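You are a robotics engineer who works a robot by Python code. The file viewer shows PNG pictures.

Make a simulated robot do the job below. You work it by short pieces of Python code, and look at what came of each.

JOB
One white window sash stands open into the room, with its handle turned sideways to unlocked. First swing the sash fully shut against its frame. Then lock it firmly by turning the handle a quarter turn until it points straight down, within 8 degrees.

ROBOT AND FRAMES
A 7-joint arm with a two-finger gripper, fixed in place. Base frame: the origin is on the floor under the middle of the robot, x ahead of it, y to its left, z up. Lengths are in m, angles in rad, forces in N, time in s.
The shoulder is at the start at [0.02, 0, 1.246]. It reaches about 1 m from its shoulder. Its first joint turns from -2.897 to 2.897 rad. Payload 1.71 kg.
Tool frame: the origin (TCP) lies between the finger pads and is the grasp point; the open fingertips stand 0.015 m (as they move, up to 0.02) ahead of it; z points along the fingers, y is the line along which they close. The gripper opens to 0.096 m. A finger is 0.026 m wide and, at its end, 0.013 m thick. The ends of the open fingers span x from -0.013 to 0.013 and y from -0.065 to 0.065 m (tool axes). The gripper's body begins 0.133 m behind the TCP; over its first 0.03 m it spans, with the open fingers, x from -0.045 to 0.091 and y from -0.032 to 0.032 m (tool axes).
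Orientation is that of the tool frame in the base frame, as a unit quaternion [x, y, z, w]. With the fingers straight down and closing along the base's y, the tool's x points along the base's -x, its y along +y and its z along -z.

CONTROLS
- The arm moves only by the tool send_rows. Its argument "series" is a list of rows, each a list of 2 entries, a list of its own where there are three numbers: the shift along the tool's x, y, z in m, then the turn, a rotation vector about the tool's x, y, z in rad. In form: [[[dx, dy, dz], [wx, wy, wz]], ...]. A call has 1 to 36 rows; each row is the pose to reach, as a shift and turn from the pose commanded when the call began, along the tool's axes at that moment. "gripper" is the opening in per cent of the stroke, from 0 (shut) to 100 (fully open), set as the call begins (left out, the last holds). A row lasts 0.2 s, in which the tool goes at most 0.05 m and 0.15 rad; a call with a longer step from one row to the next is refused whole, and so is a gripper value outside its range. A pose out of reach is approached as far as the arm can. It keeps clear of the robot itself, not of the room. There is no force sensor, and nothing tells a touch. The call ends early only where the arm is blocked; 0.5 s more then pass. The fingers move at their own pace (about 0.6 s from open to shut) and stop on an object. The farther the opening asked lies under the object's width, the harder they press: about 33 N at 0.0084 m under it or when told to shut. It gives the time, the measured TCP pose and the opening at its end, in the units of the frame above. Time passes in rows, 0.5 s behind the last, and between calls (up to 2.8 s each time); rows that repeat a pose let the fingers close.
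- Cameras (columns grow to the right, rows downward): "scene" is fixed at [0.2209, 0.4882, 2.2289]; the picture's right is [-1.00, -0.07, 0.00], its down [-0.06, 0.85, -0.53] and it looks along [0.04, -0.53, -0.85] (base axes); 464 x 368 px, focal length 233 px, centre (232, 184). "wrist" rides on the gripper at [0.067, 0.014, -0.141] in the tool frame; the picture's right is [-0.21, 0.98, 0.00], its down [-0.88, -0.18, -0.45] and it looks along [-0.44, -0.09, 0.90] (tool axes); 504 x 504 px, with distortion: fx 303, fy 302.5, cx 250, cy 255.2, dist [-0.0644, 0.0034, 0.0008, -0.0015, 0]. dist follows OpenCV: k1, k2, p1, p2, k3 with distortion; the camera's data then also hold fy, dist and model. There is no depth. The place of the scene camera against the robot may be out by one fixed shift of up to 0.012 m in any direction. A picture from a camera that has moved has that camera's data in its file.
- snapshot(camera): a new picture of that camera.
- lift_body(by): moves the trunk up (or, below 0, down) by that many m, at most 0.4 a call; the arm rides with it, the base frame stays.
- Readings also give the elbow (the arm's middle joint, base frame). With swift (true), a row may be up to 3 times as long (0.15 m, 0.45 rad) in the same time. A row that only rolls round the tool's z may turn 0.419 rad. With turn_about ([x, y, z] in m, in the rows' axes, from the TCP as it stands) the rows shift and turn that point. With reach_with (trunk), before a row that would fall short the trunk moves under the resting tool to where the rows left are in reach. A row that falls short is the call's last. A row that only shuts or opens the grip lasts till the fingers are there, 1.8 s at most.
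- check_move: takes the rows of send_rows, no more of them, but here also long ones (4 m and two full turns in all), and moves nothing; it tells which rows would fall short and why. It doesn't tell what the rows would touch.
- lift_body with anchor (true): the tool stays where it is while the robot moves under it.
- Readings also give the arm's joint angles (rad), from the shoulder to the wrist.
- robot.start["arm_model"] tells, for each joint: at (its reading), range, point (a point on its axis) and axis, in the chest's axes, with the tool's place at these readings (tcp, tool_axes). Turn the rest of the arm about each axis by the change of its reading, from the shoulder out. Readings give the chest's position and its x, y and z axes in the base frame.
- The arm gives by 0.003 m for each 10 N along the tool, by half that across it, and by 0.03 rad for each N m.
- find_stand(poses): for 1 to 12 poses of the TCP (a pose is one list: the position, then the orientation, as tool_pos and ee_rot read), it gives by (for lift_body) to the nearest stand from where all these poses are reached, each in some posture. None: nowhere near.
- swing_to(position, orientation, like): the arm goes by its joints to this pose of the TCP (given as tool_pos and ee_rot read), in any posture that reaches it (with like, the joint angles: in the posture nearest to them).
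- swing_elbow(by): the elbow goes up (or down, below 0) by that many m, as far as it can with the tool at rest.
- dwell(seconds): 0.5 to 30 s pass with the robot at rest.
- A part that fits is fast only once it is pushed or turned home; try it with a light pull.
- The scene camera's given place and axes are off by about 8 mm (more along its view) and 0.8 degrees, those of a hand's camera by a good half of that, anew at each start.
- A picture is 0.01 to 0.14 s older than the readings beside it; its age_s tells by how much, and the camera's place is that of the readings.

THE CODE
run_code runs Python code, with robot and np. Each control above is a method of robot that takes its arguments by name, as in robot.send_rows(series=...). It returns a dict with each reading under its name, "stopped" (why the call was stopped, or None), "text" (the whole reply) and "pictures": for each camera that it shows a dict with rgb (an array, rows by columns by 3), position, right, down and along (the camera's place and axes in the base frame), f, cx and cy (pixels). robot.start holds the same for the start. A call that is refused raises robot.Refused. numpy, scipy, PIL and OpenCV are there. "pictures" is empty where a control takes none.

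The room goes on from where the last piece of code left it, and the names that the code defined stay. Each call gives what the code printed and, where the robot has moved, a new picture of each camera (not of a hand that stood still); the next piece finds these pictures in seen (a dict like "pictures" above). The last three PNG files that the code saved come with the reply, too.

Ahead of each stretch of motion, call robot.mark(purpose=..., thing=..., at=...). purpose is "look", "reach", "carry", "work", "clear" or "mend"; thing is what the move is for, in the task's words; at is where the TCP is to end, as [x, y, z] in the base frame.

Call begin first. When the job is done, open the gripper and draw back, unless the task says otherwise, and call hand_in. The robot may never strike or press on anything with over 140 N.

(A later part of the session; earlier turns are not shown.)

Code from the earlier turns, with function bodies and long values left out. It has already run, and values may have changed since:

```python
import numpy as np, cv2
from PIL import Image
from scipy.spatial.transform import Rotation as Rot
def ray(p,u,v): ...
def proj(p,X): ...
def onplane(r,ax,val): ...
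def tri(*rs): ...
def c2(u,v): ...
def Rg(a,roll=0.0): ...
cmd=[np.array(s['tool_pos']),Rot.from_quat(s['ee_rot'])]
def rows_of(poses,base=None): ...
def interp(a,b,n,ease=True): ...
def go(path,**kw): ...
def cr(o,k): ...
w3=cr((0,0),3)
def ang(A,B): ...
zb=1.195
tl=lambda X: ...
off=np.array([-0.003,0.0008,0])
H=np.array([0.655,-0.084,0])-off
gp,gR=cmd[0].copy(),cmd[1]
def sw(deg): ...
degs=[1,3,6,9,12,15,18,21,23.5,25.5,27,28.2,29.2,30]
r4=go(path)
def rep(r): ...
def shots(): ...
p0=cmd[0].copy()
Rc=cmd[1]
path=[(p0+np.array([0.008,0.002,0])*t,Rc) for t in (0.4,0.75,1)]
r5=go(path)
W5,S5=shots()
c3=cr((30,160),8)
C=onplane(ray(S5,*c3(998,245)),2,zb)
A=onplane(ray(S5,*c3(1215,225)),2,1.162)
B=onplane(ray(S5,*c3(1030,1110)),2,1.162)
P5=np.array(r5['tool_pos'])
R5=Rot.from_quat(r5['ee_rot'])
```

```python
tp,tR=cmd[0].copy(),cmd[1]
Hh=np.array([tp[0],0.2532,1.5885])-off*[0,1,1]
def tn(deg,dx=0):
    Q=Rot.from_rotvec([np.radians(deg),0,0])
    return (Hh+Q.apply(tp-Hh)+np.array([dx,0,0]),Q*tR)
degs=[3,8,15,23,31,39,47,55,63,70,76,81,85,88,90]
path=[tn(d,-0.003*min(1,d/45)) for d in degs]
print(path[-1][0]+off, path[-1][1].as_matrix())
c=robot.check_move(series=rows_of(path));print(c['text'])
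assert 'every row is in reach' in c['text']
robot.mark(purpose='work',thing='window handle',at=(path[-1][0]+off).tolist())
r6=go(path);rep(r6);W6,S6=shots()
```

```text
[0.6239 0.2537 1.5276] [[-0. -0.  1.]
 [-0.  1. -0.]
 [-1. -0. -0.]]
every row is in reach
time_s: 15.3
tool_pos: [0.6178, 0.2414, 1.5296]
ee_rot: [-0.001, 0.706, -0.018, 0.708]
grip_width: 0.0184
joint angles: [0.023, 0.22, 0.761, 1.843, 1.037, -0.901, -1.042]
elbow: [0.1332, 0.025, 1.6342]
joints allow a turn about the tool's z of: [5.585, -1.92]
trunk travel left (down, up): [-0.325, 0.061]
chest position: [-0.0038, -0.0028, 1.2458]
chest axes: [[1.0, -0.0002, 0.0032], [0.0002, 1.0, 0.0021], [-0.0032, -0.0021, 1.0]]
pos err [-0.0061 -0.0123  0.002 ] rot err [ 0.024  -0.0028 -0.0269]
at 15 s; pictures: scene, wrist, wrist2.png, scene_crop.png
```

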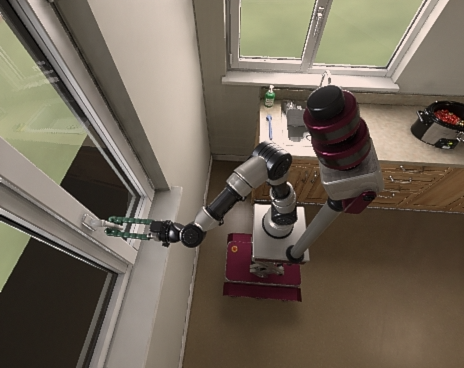

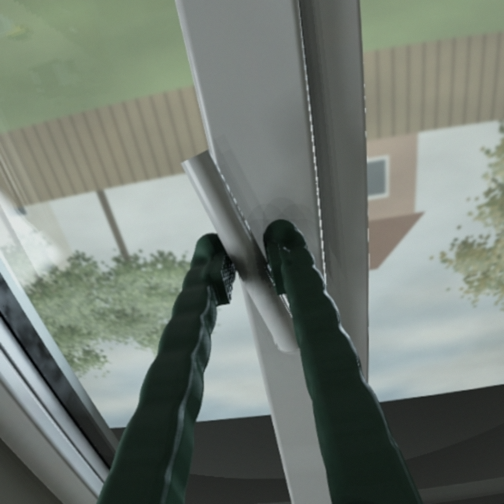

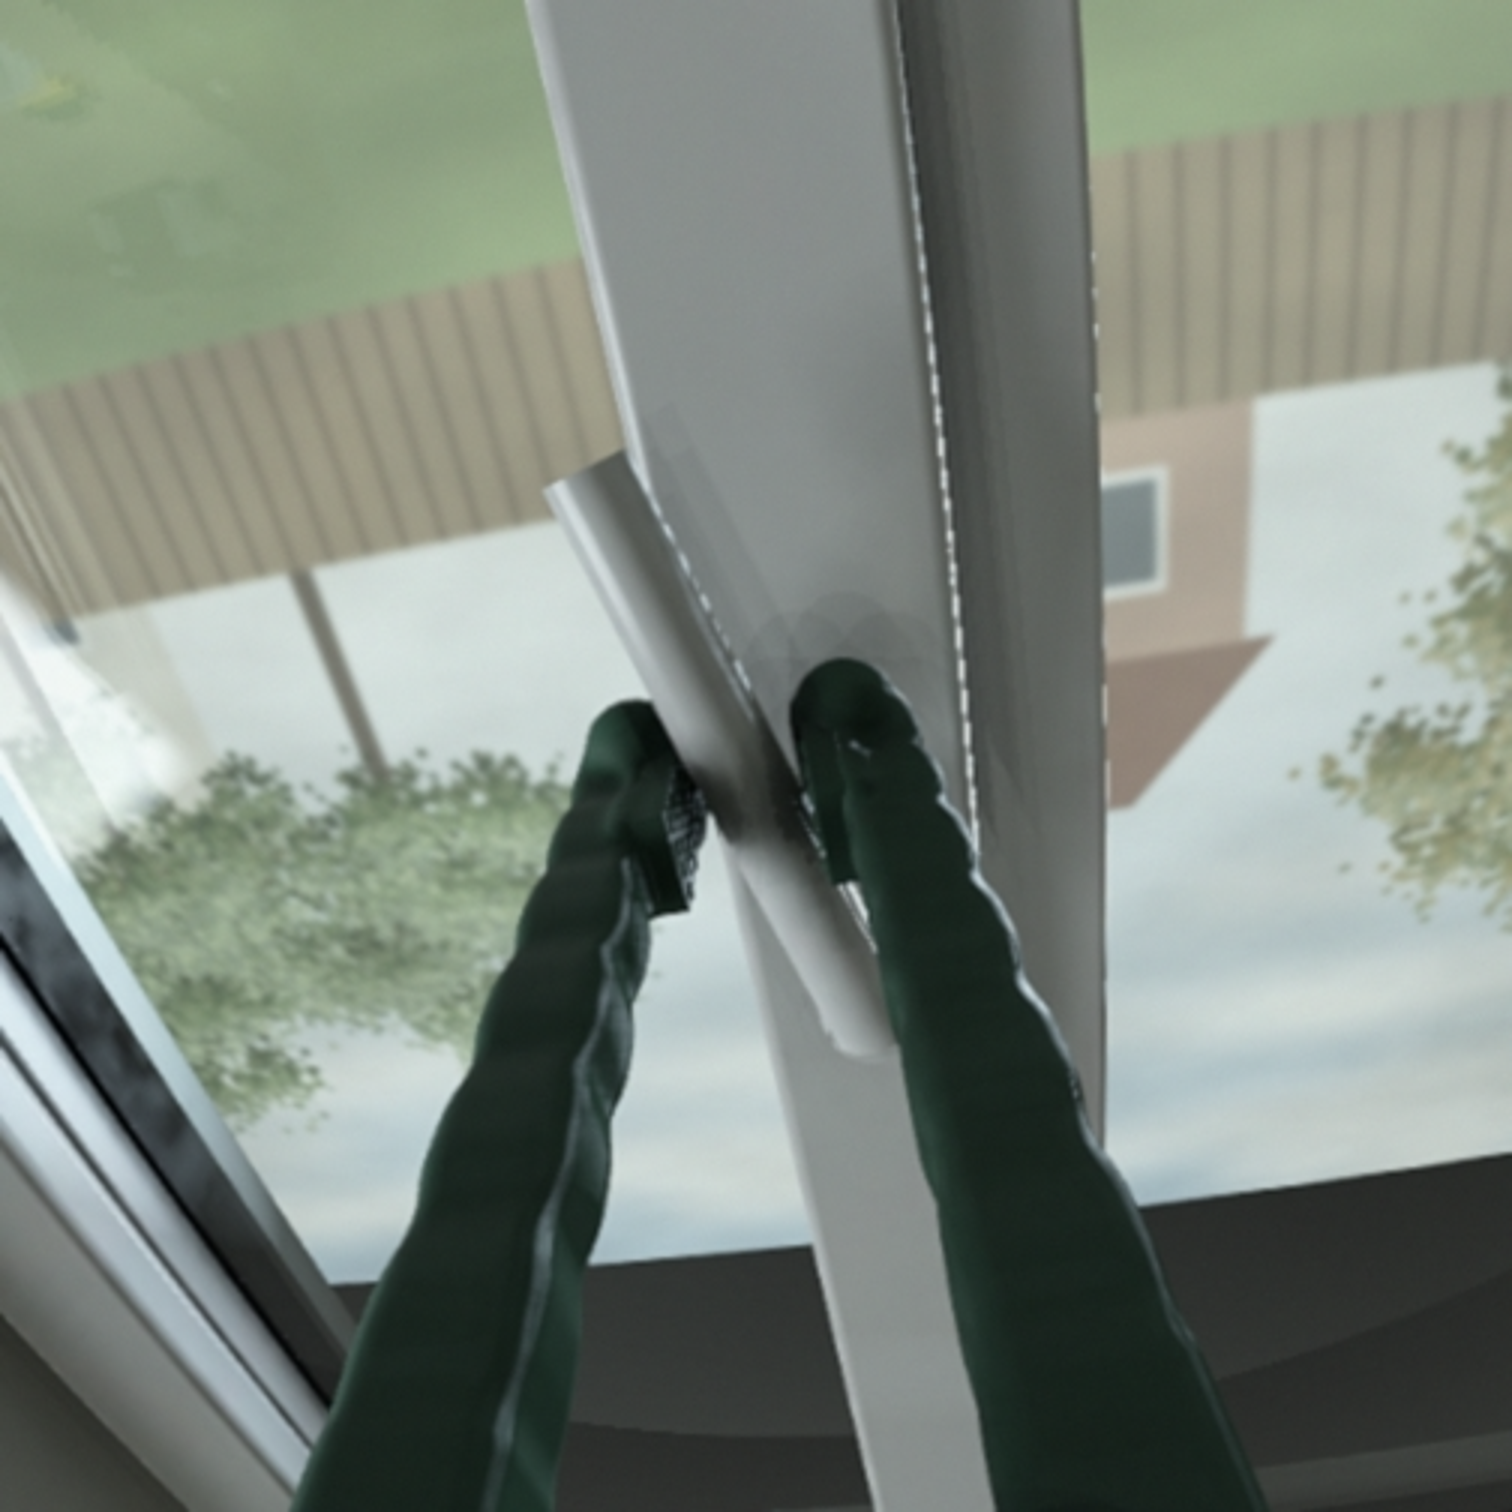

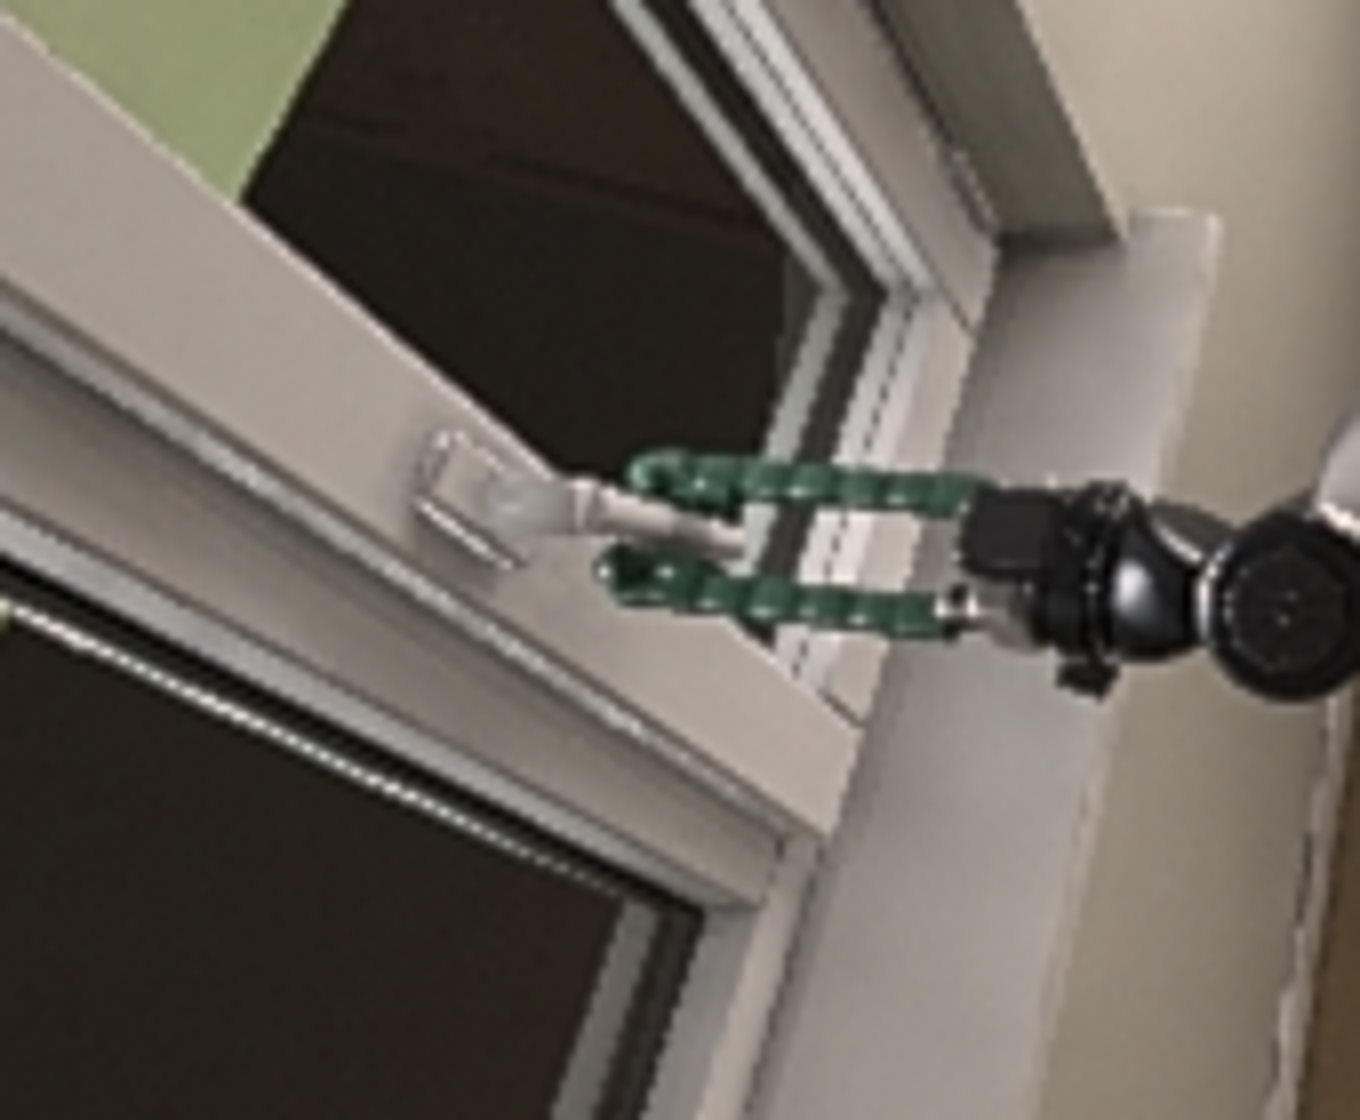

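```python
def lever_angle(Wn,left,right,x=0.617):
    out=[]
    for e in (left,right):
        A,B=[onplane(ray(Wn,*w3(*q)),0,x) for q in e]
        d=A-B; out.append((np.degrees(np.arctan2(-d[1],-d[2])),A,B))
    return out
for o in lever_angle(W6,[(546,490),(825,1025)],[(626,451),(875,945)]):print(o)
print('stile edges');
for o in lever_angle(W6,[(528,5),(872,1505)],[(895,5),(977,850)],0.66):print(o)
```

```text
(np.float64(13.187384802809564), array([0.617 , 0.2191, 1.4783]), array([0.617 , 0.2449, 1.5884]))
(np.float64(14.613937692495316), array([0.617 , 0.2322, 1.475 ]), array([0.617 , 0.257 , 1.5702]))
stile edges
(np.float64(-0.2268817645396495), array([0.66  , 0.2255, 1.4066]), array([0.66  , 0.2236, 1.8896]))
(np.float64(-0.1052235355966742), array([0.66  , 0.2842, 1.4179]), array([0.66  , 0.2839, 1.5806]))
at 15 s; pictures: none, as the robot has not moved
```

```python
hubw=np.array([0.6177,0.2535,1.589])
def lev(deg,rad,dx=0):
    a=np.radians(deg)
    return (hubw+np.array([dx,-rad*np.cos(a),-rad*np.sin(a)])-off,Rg(0,a))
tgt=lev(78,0.0605,0.0)
path=interp(cmd,tgt,4)
robot.mark(purpose='mend',thing='window handle',at=(tgt[0]+off).tolist())
r7=go(path);rep(r7);W7,S7=shots()
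```

```text
time_s: 16.4
tool_pos: [0.6175, 0.2414, 1.5309]
ee_rot: [-0.074, 0.703, -0.078, 0.704]
grip_width: 0.0138
joint angles: [0.028, 0.148, 0.742, 1.894, 1.033, -0.859, -1.189]
elbow: [0.1094, 0.0226, 1.6387]
joints allow a turn about the tool's z of: [5.76, -1.745]
trunk travel left (down, up): [-0.325, 0.061]
chest position: [0.0138, -0.0008, 1.2466]
chest axes: [[0.9999, 0.0013, -0.0102], [-0.0013, 1.0, -0.0001], [0.0102, 0.0001, 0.9999]]
pos err [-0.0002  0.0005  0.0011] rot err [ 0.0058 -0.0008 -0.0058]
at 16 s; pictures: scene, wrist, wrist2.png, scene_crop.png
```

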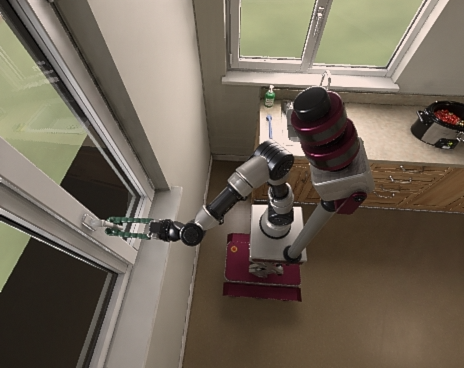

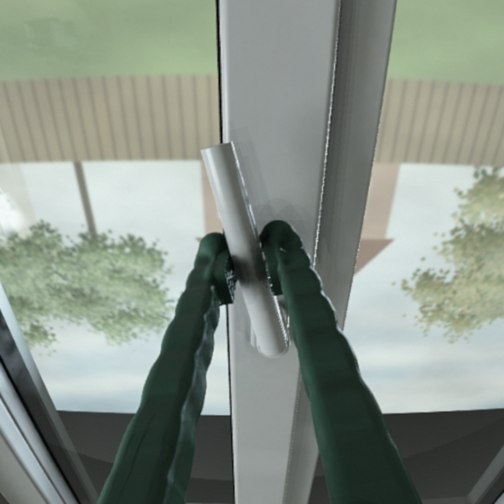

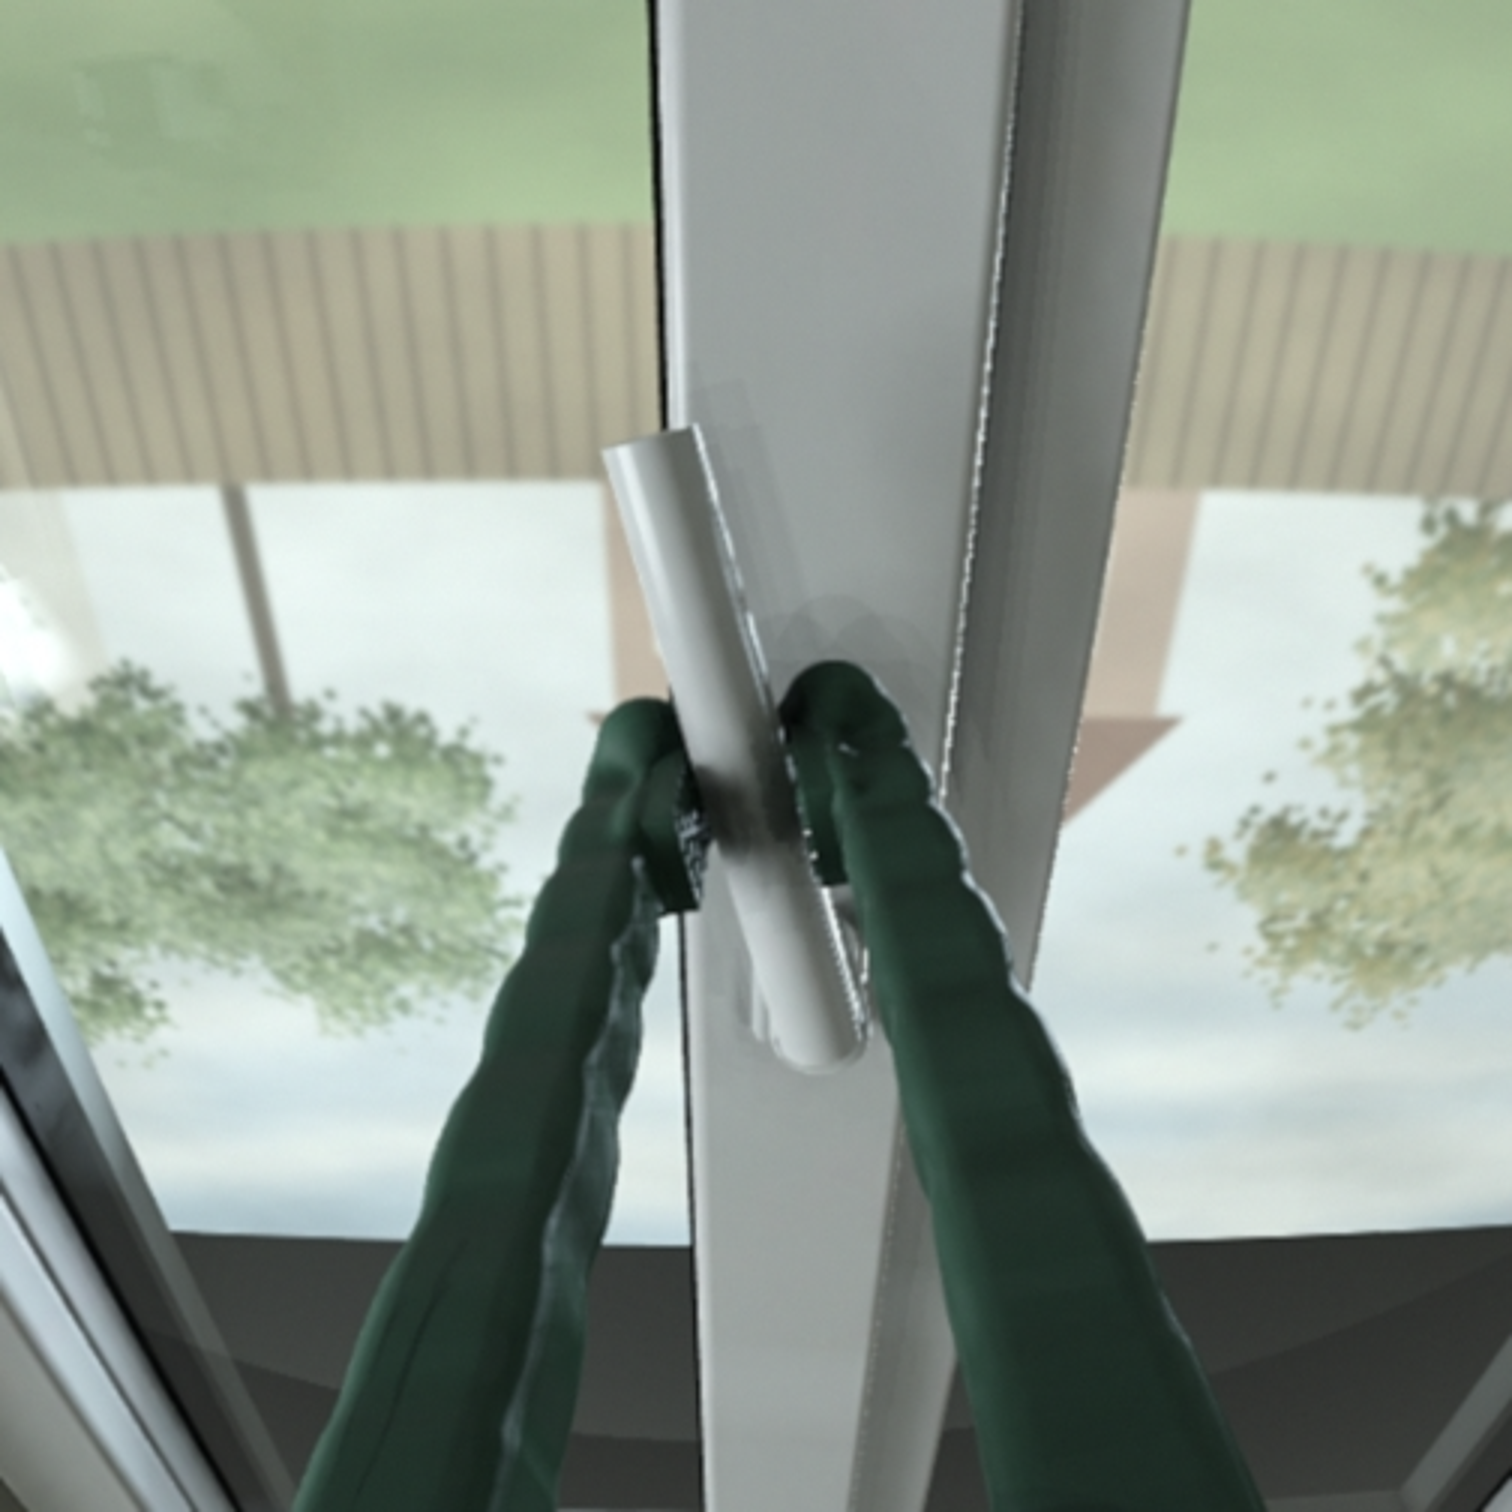

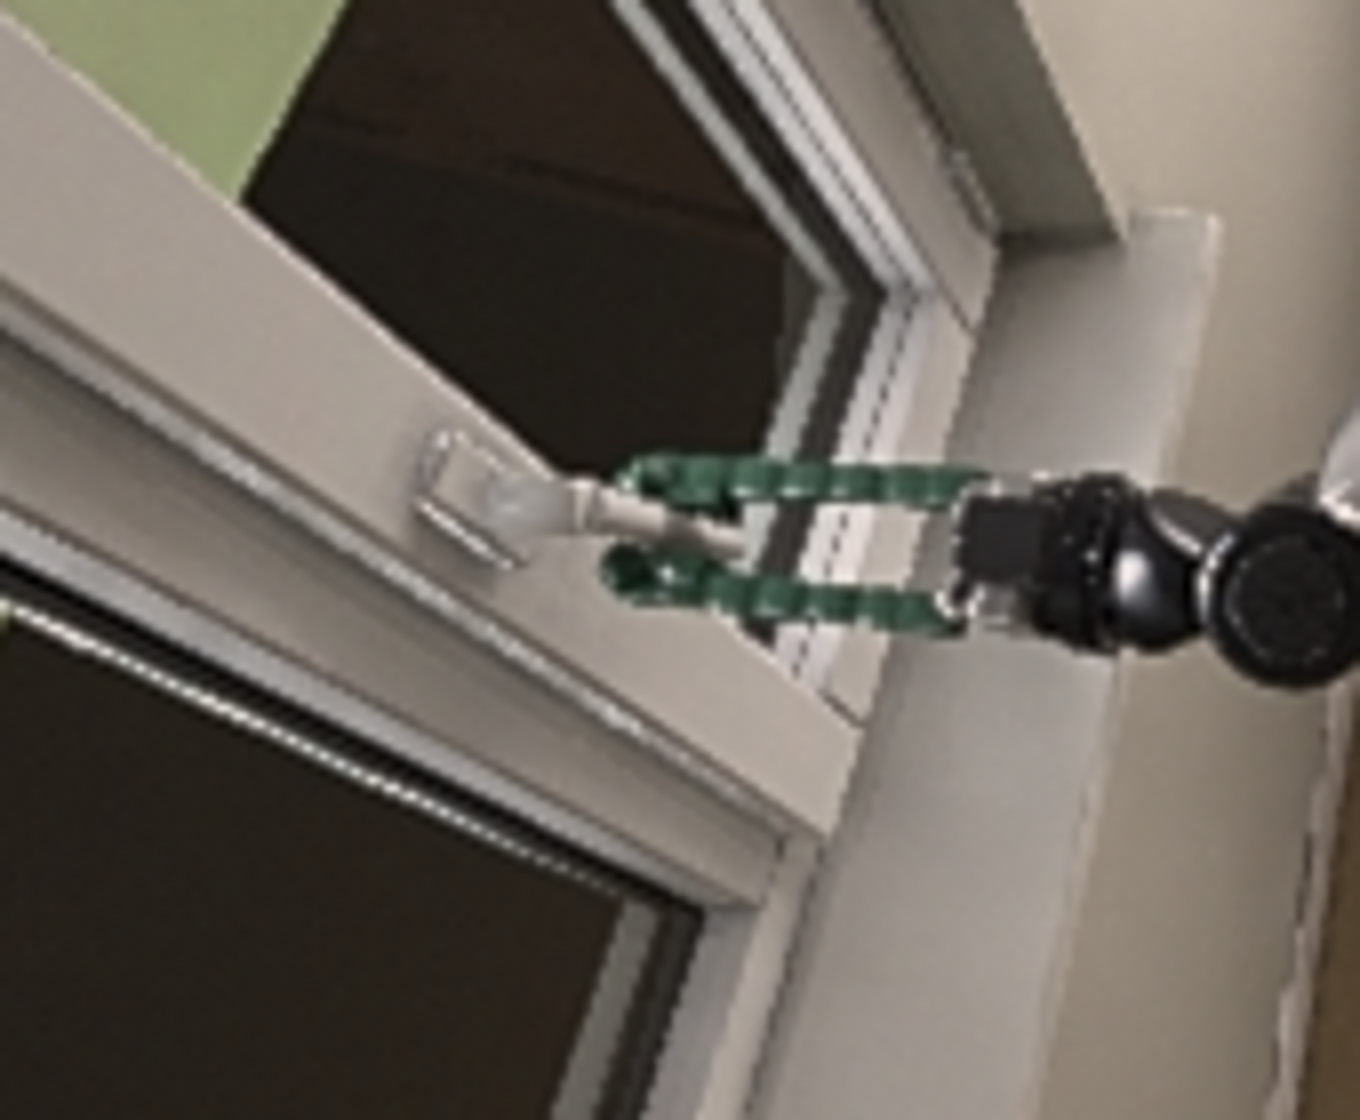

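```python
tgt=lev(76.5,0.097,-0.001)
path=[lev(78,0.061,-0.001)]+interp((lev(78,0.061,-0.001)),tgt,3)
robot.mark(purpose='mend',thing='window handle',at=(tgt[0]+off).tolist())
r8=go(path,gripper=30);rep(r8)
assert r8['stopped'] is None and np.linalg.norm(np.array(r8['tool_pos'])-tgt[0]-off)<0.006
r9=go([tgt],gripper=0);rep(r9);W9,S9=shots()
```

```text
time_s: 17.6
tool_pos: [0.6177, 0.231, 1.4957]
ee_rot: [-0.082, 0.701, -0.084, 0.703]
grip_width: 0.0287
joint angles: [0.03, 0.143, 0.728, 2.004, 0.942, -0.908, -1.079]
elbow: [0.1063, 0.0232, 1.6426]
joints allow a turn about the tool's z of: [5.76, -1.92]
trunk travel left (down, up): [-0.325, 0.061]
chest position: [0.0214, 0.0007, 1.2466]
chest axes: [[0.9999, 0.0006, -0.0165], [-0.0006, 1.0, -0.0001], [0.0165, 0.0001, 0.9999]]
pos err [0.001  0.0001 0.001 ] rot err [ 0.0031 -0.0025  0.0002]
time_s: 18.1
tool_pos: [0.6186, 0.2313, 1.4949]
ee_rot: [-0.083, 0.701, -0.086, 0.703]
grip_width: 0.0138
joint angles: [0.026, 0.145, 0.73, 2.002, 0.946, -0.911, -1.086]
elbow: [0.1066, 0.0243, 1.6413]
joints allow a turn about the tool's z of: [5.76, -1.92]
trunk travel left (down, up): [-0.325, 0.061]
chest position: [0.0215, 0.0008, 1.2465]
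chest axes: [[0.9999, 0.0, -0.0166], [0.0, 1.0, -0.0002], [0.0166, 0.0002, 0.9999]]
pos err [0.0019 0.0004 0.0002] rot err [ 0.0045 -0.0023 -0.004 ]
at 18 s; pictures: scene, wrist, wrist2.png, scene_crop.png
```

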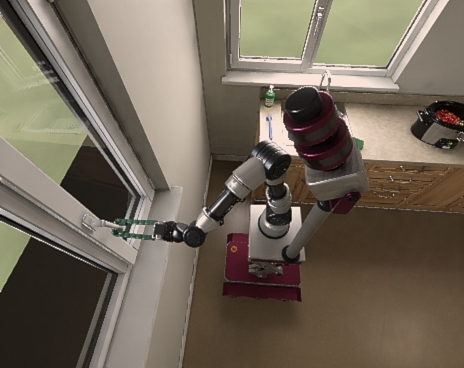

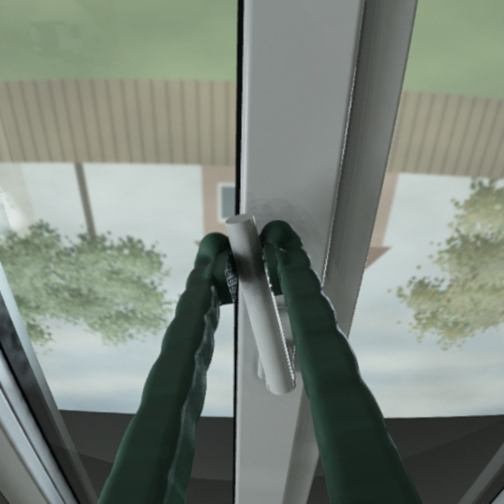

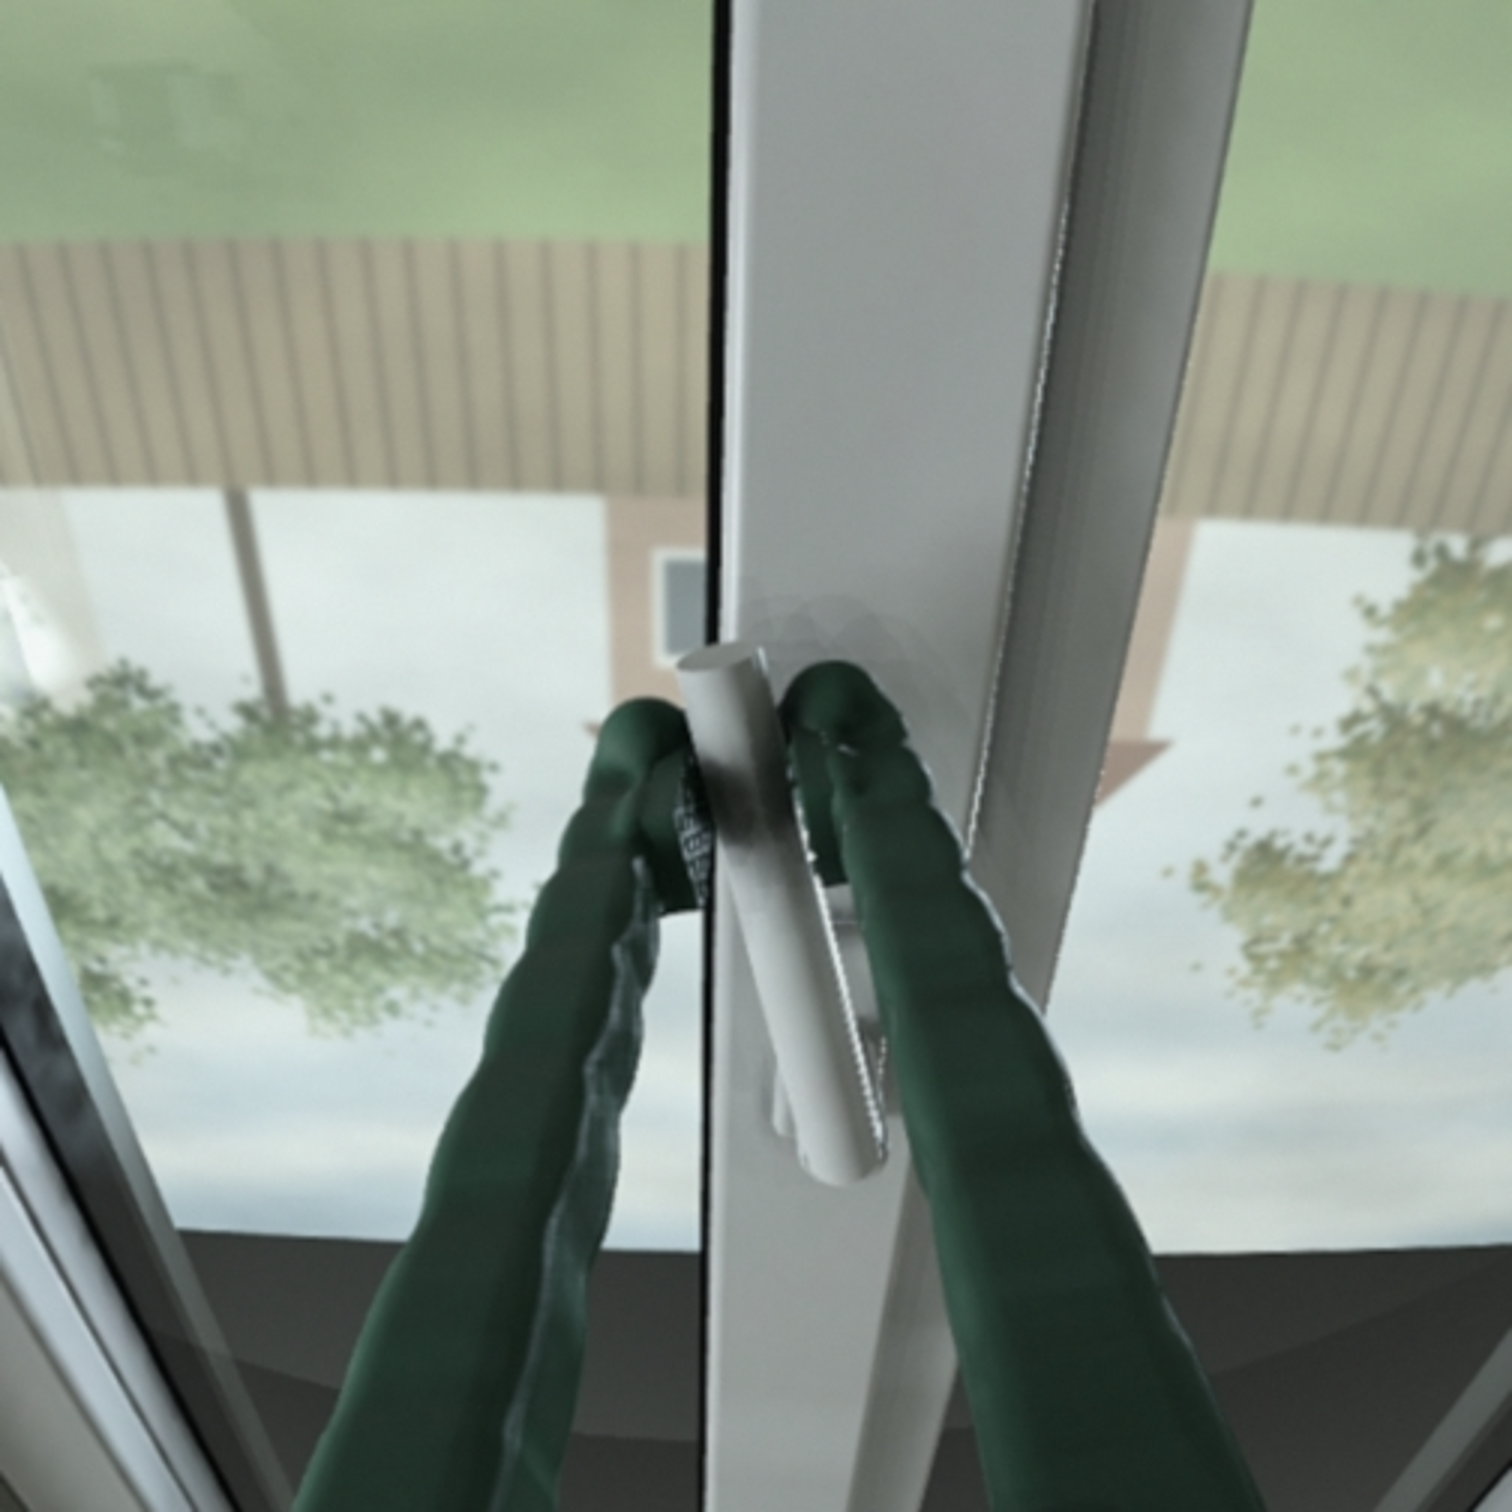

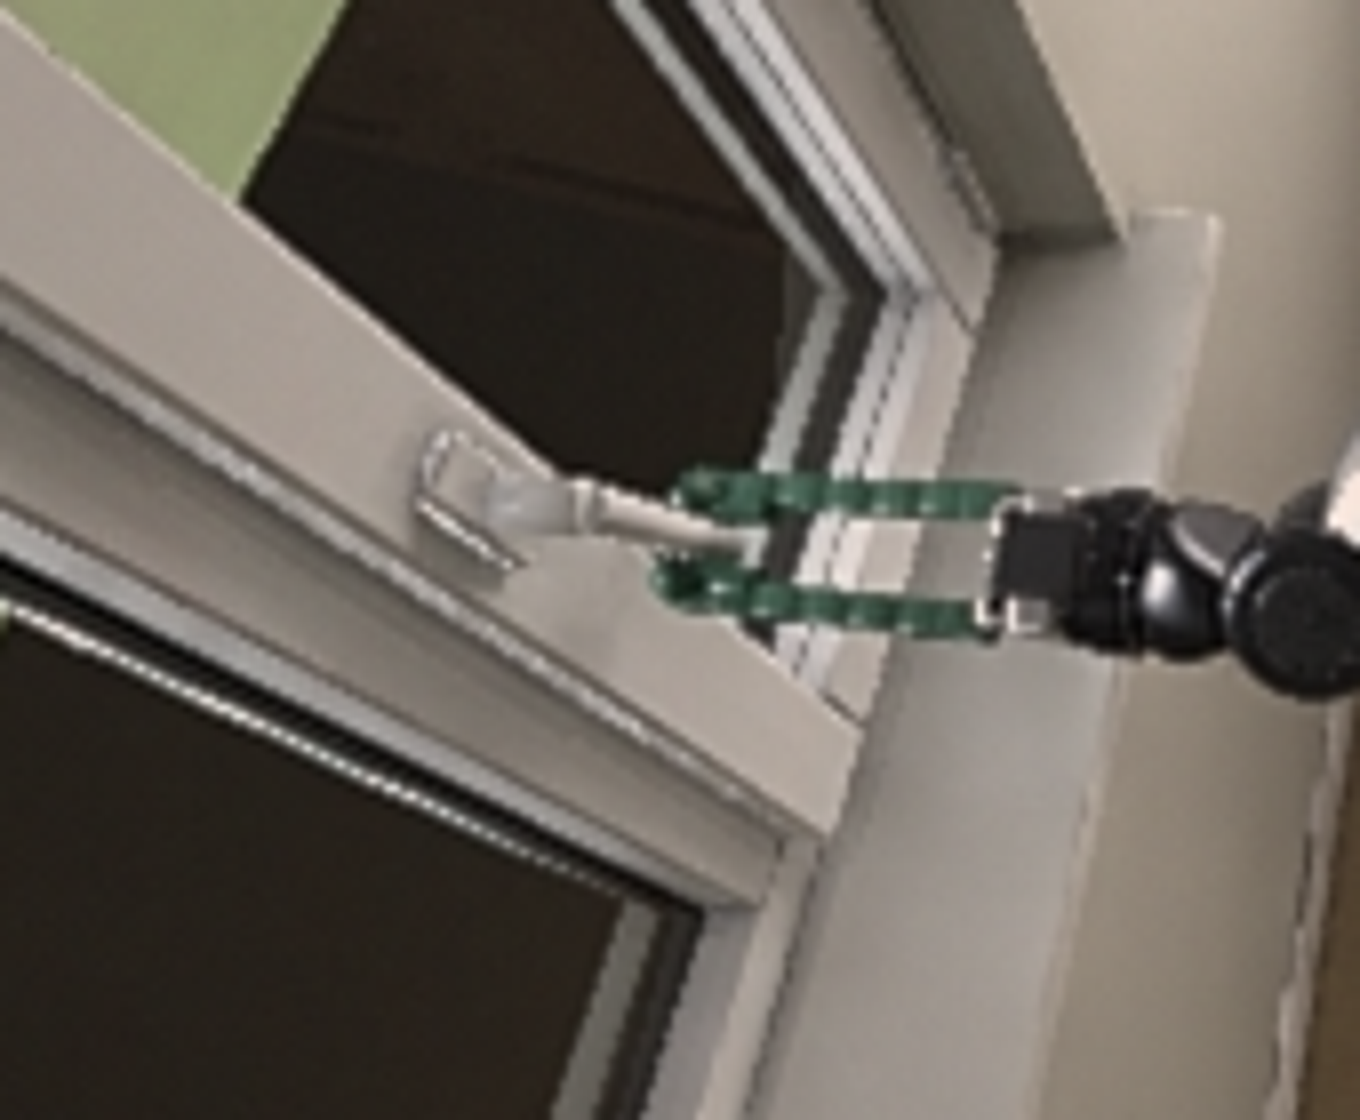

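```python
path=[lev(d,0.097,0.0) for d in (78,80.5,83,85.5)]
robot.mark(purpose='work',thing='window handle',at=(path[-1][0]+off).tolist())
r10=go(path);rep(r10);W10,S10=shots()
def hang(r):
    d=np.array(r['tool_pos'])-hubw; return np.degrees(np.arctan2(-d[2],-d[1]))
print(hang(r9),hang(r10))
```

```text
time_s: 19.3
tool_pos: [0.6192, 0.2386, 1.4938]
ee_rot: [-0.033, 0.706, -0.041, 0.706]
grip_width: 0.0148
joint angles: [0.009, 0.171, 0.745, 1.983, 0.969, -0.948, -0.984]
elbow: [0.1153, 0.0282, 1.6386]
joints allow a turn about the tool's z of: [5.585, -2.094]
trunk travel left (down, up): [-0.325, 0.061]
chest position: [0.02, -0.0018, 1.2443]
chest axes: [[0.9999, -0.0006, -0.0159], [0.0006, 1.0, 0.0012], [0.0159, -0.0012, 0.9999]]
pos err [ 0.0015 -0.0073  0.0015] rot err [ 0.0113  0.0004 -0.0262]
76.72554714266637 81.10465386091667
at 19 s; pictures: scene, wrist, wrist2.png, scene_crop.png
```

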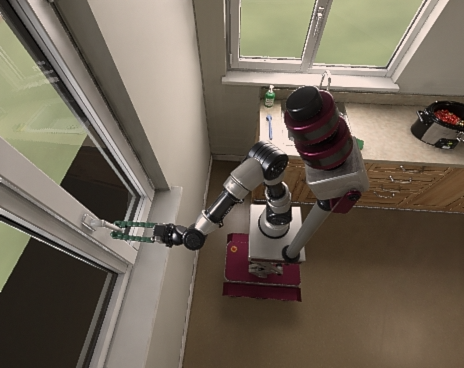

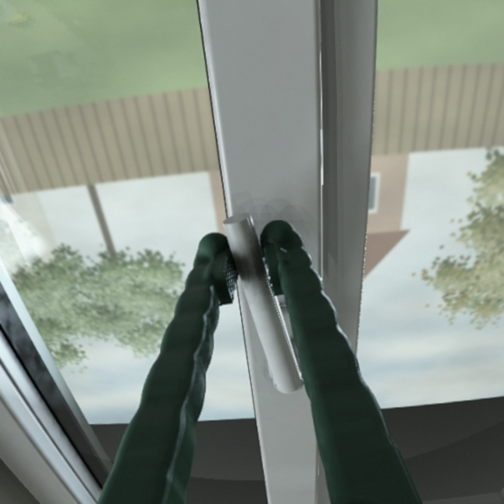

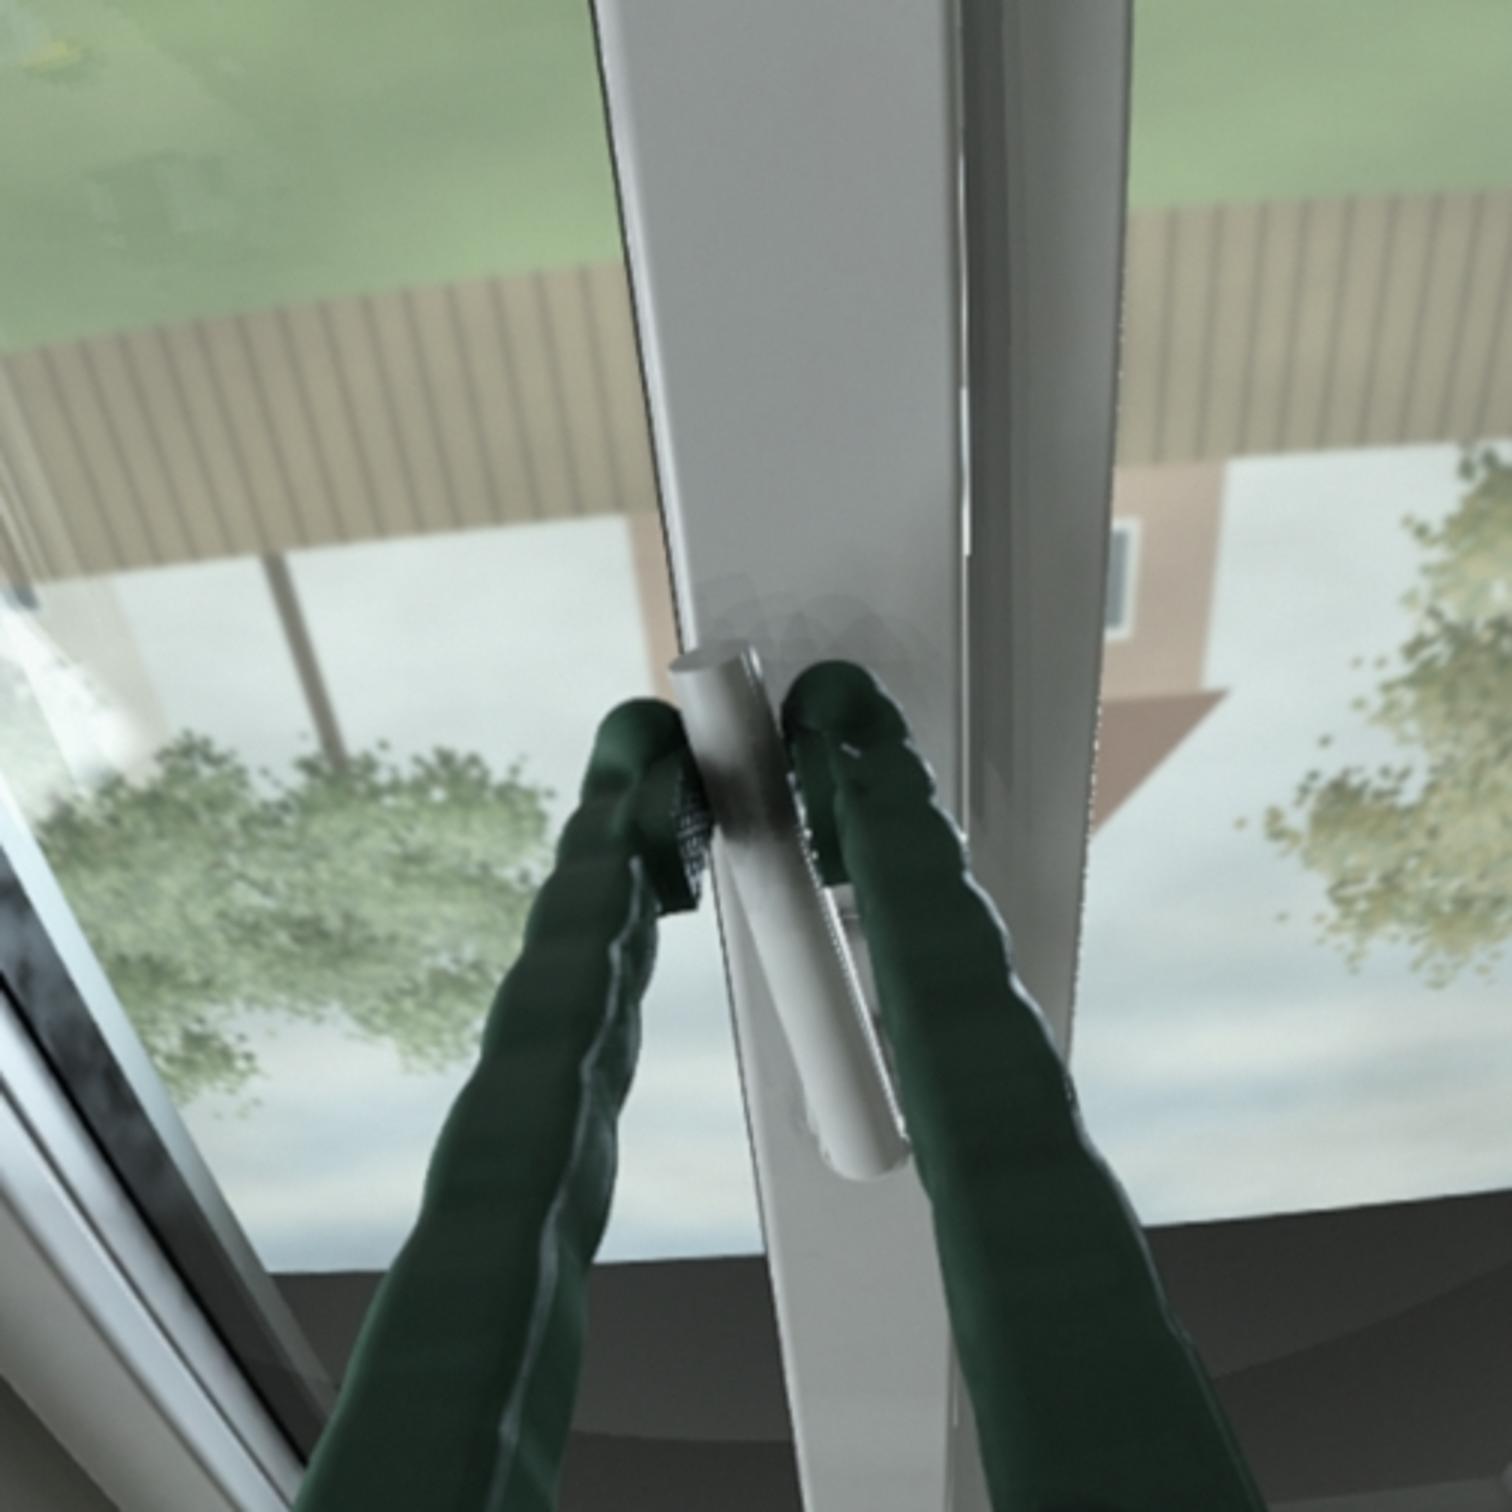

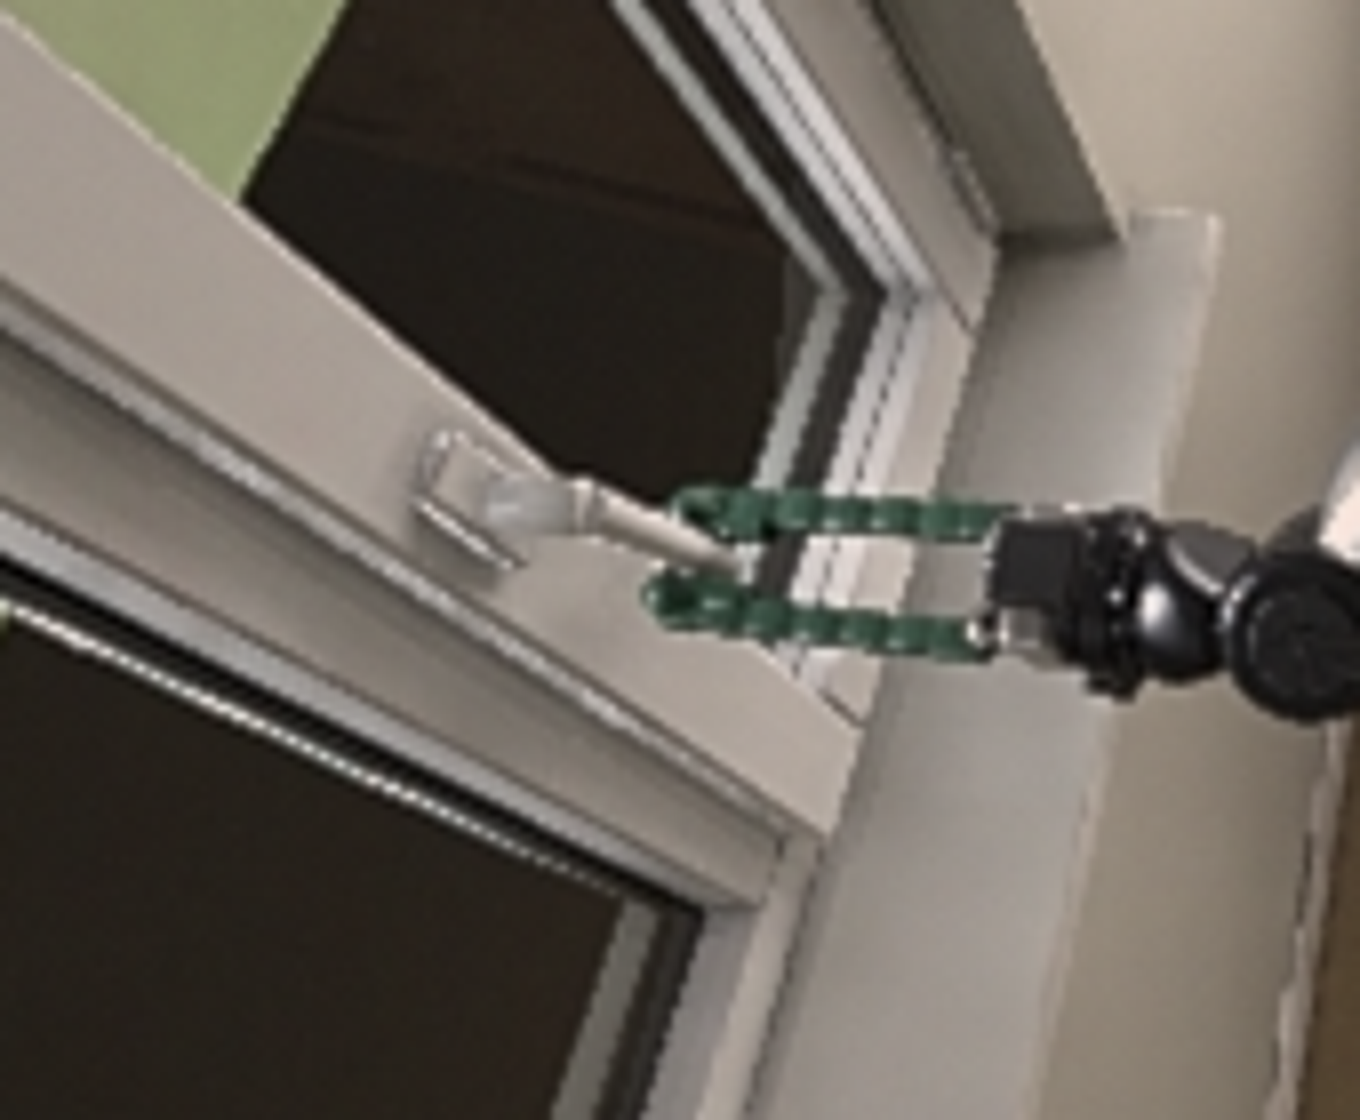

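```python
path=[(lev(d,0.097,0.0005)[0],Rg(0,np.radians(rr))) for d,rr in ((87.5,87),(90,88.5),(92,90),(94,91.5),(95,92))]
robot.mark(purpose='work',thing='window handle',at=(lev(90,0.097)[0]+off).tolist())
r11=go(path);rep(r11);W11,S11=shots()
print(hang(r11))
```

```text
time_s: 20.6
tool_pos: [0.6167, 0.2524, 1.4915]
ee_rot: [0.013, 0.708, 0.001, 0.706]
grip_width: 0.0148
joint angles: [-0.017, 0.202, 0.764, 1.955, 0.995, -0.984, -0.897]
elbow: [0.1255, 0.0295, 1.6335]
joints allow a turn about the tool's z of: [5.585, -2.094]
trunk travel left (down, up): [-0.325, 0.061]
chest position: [0.0201, -0.0023, 1.2443]
chest axes: [[0.9999, -0.0006, -0.0159], [0.0006, 1.0, 0.0017], [0.0159, -0.0017, 0.9999]]
pos err [-0.0015 -0.0096 -0.0009] rot err [ 0.017   0.0025 -0.0151]
89.35361350139061
at 21 s; pictures: scene, wrist, wrist2.png, scene_crop.png
```

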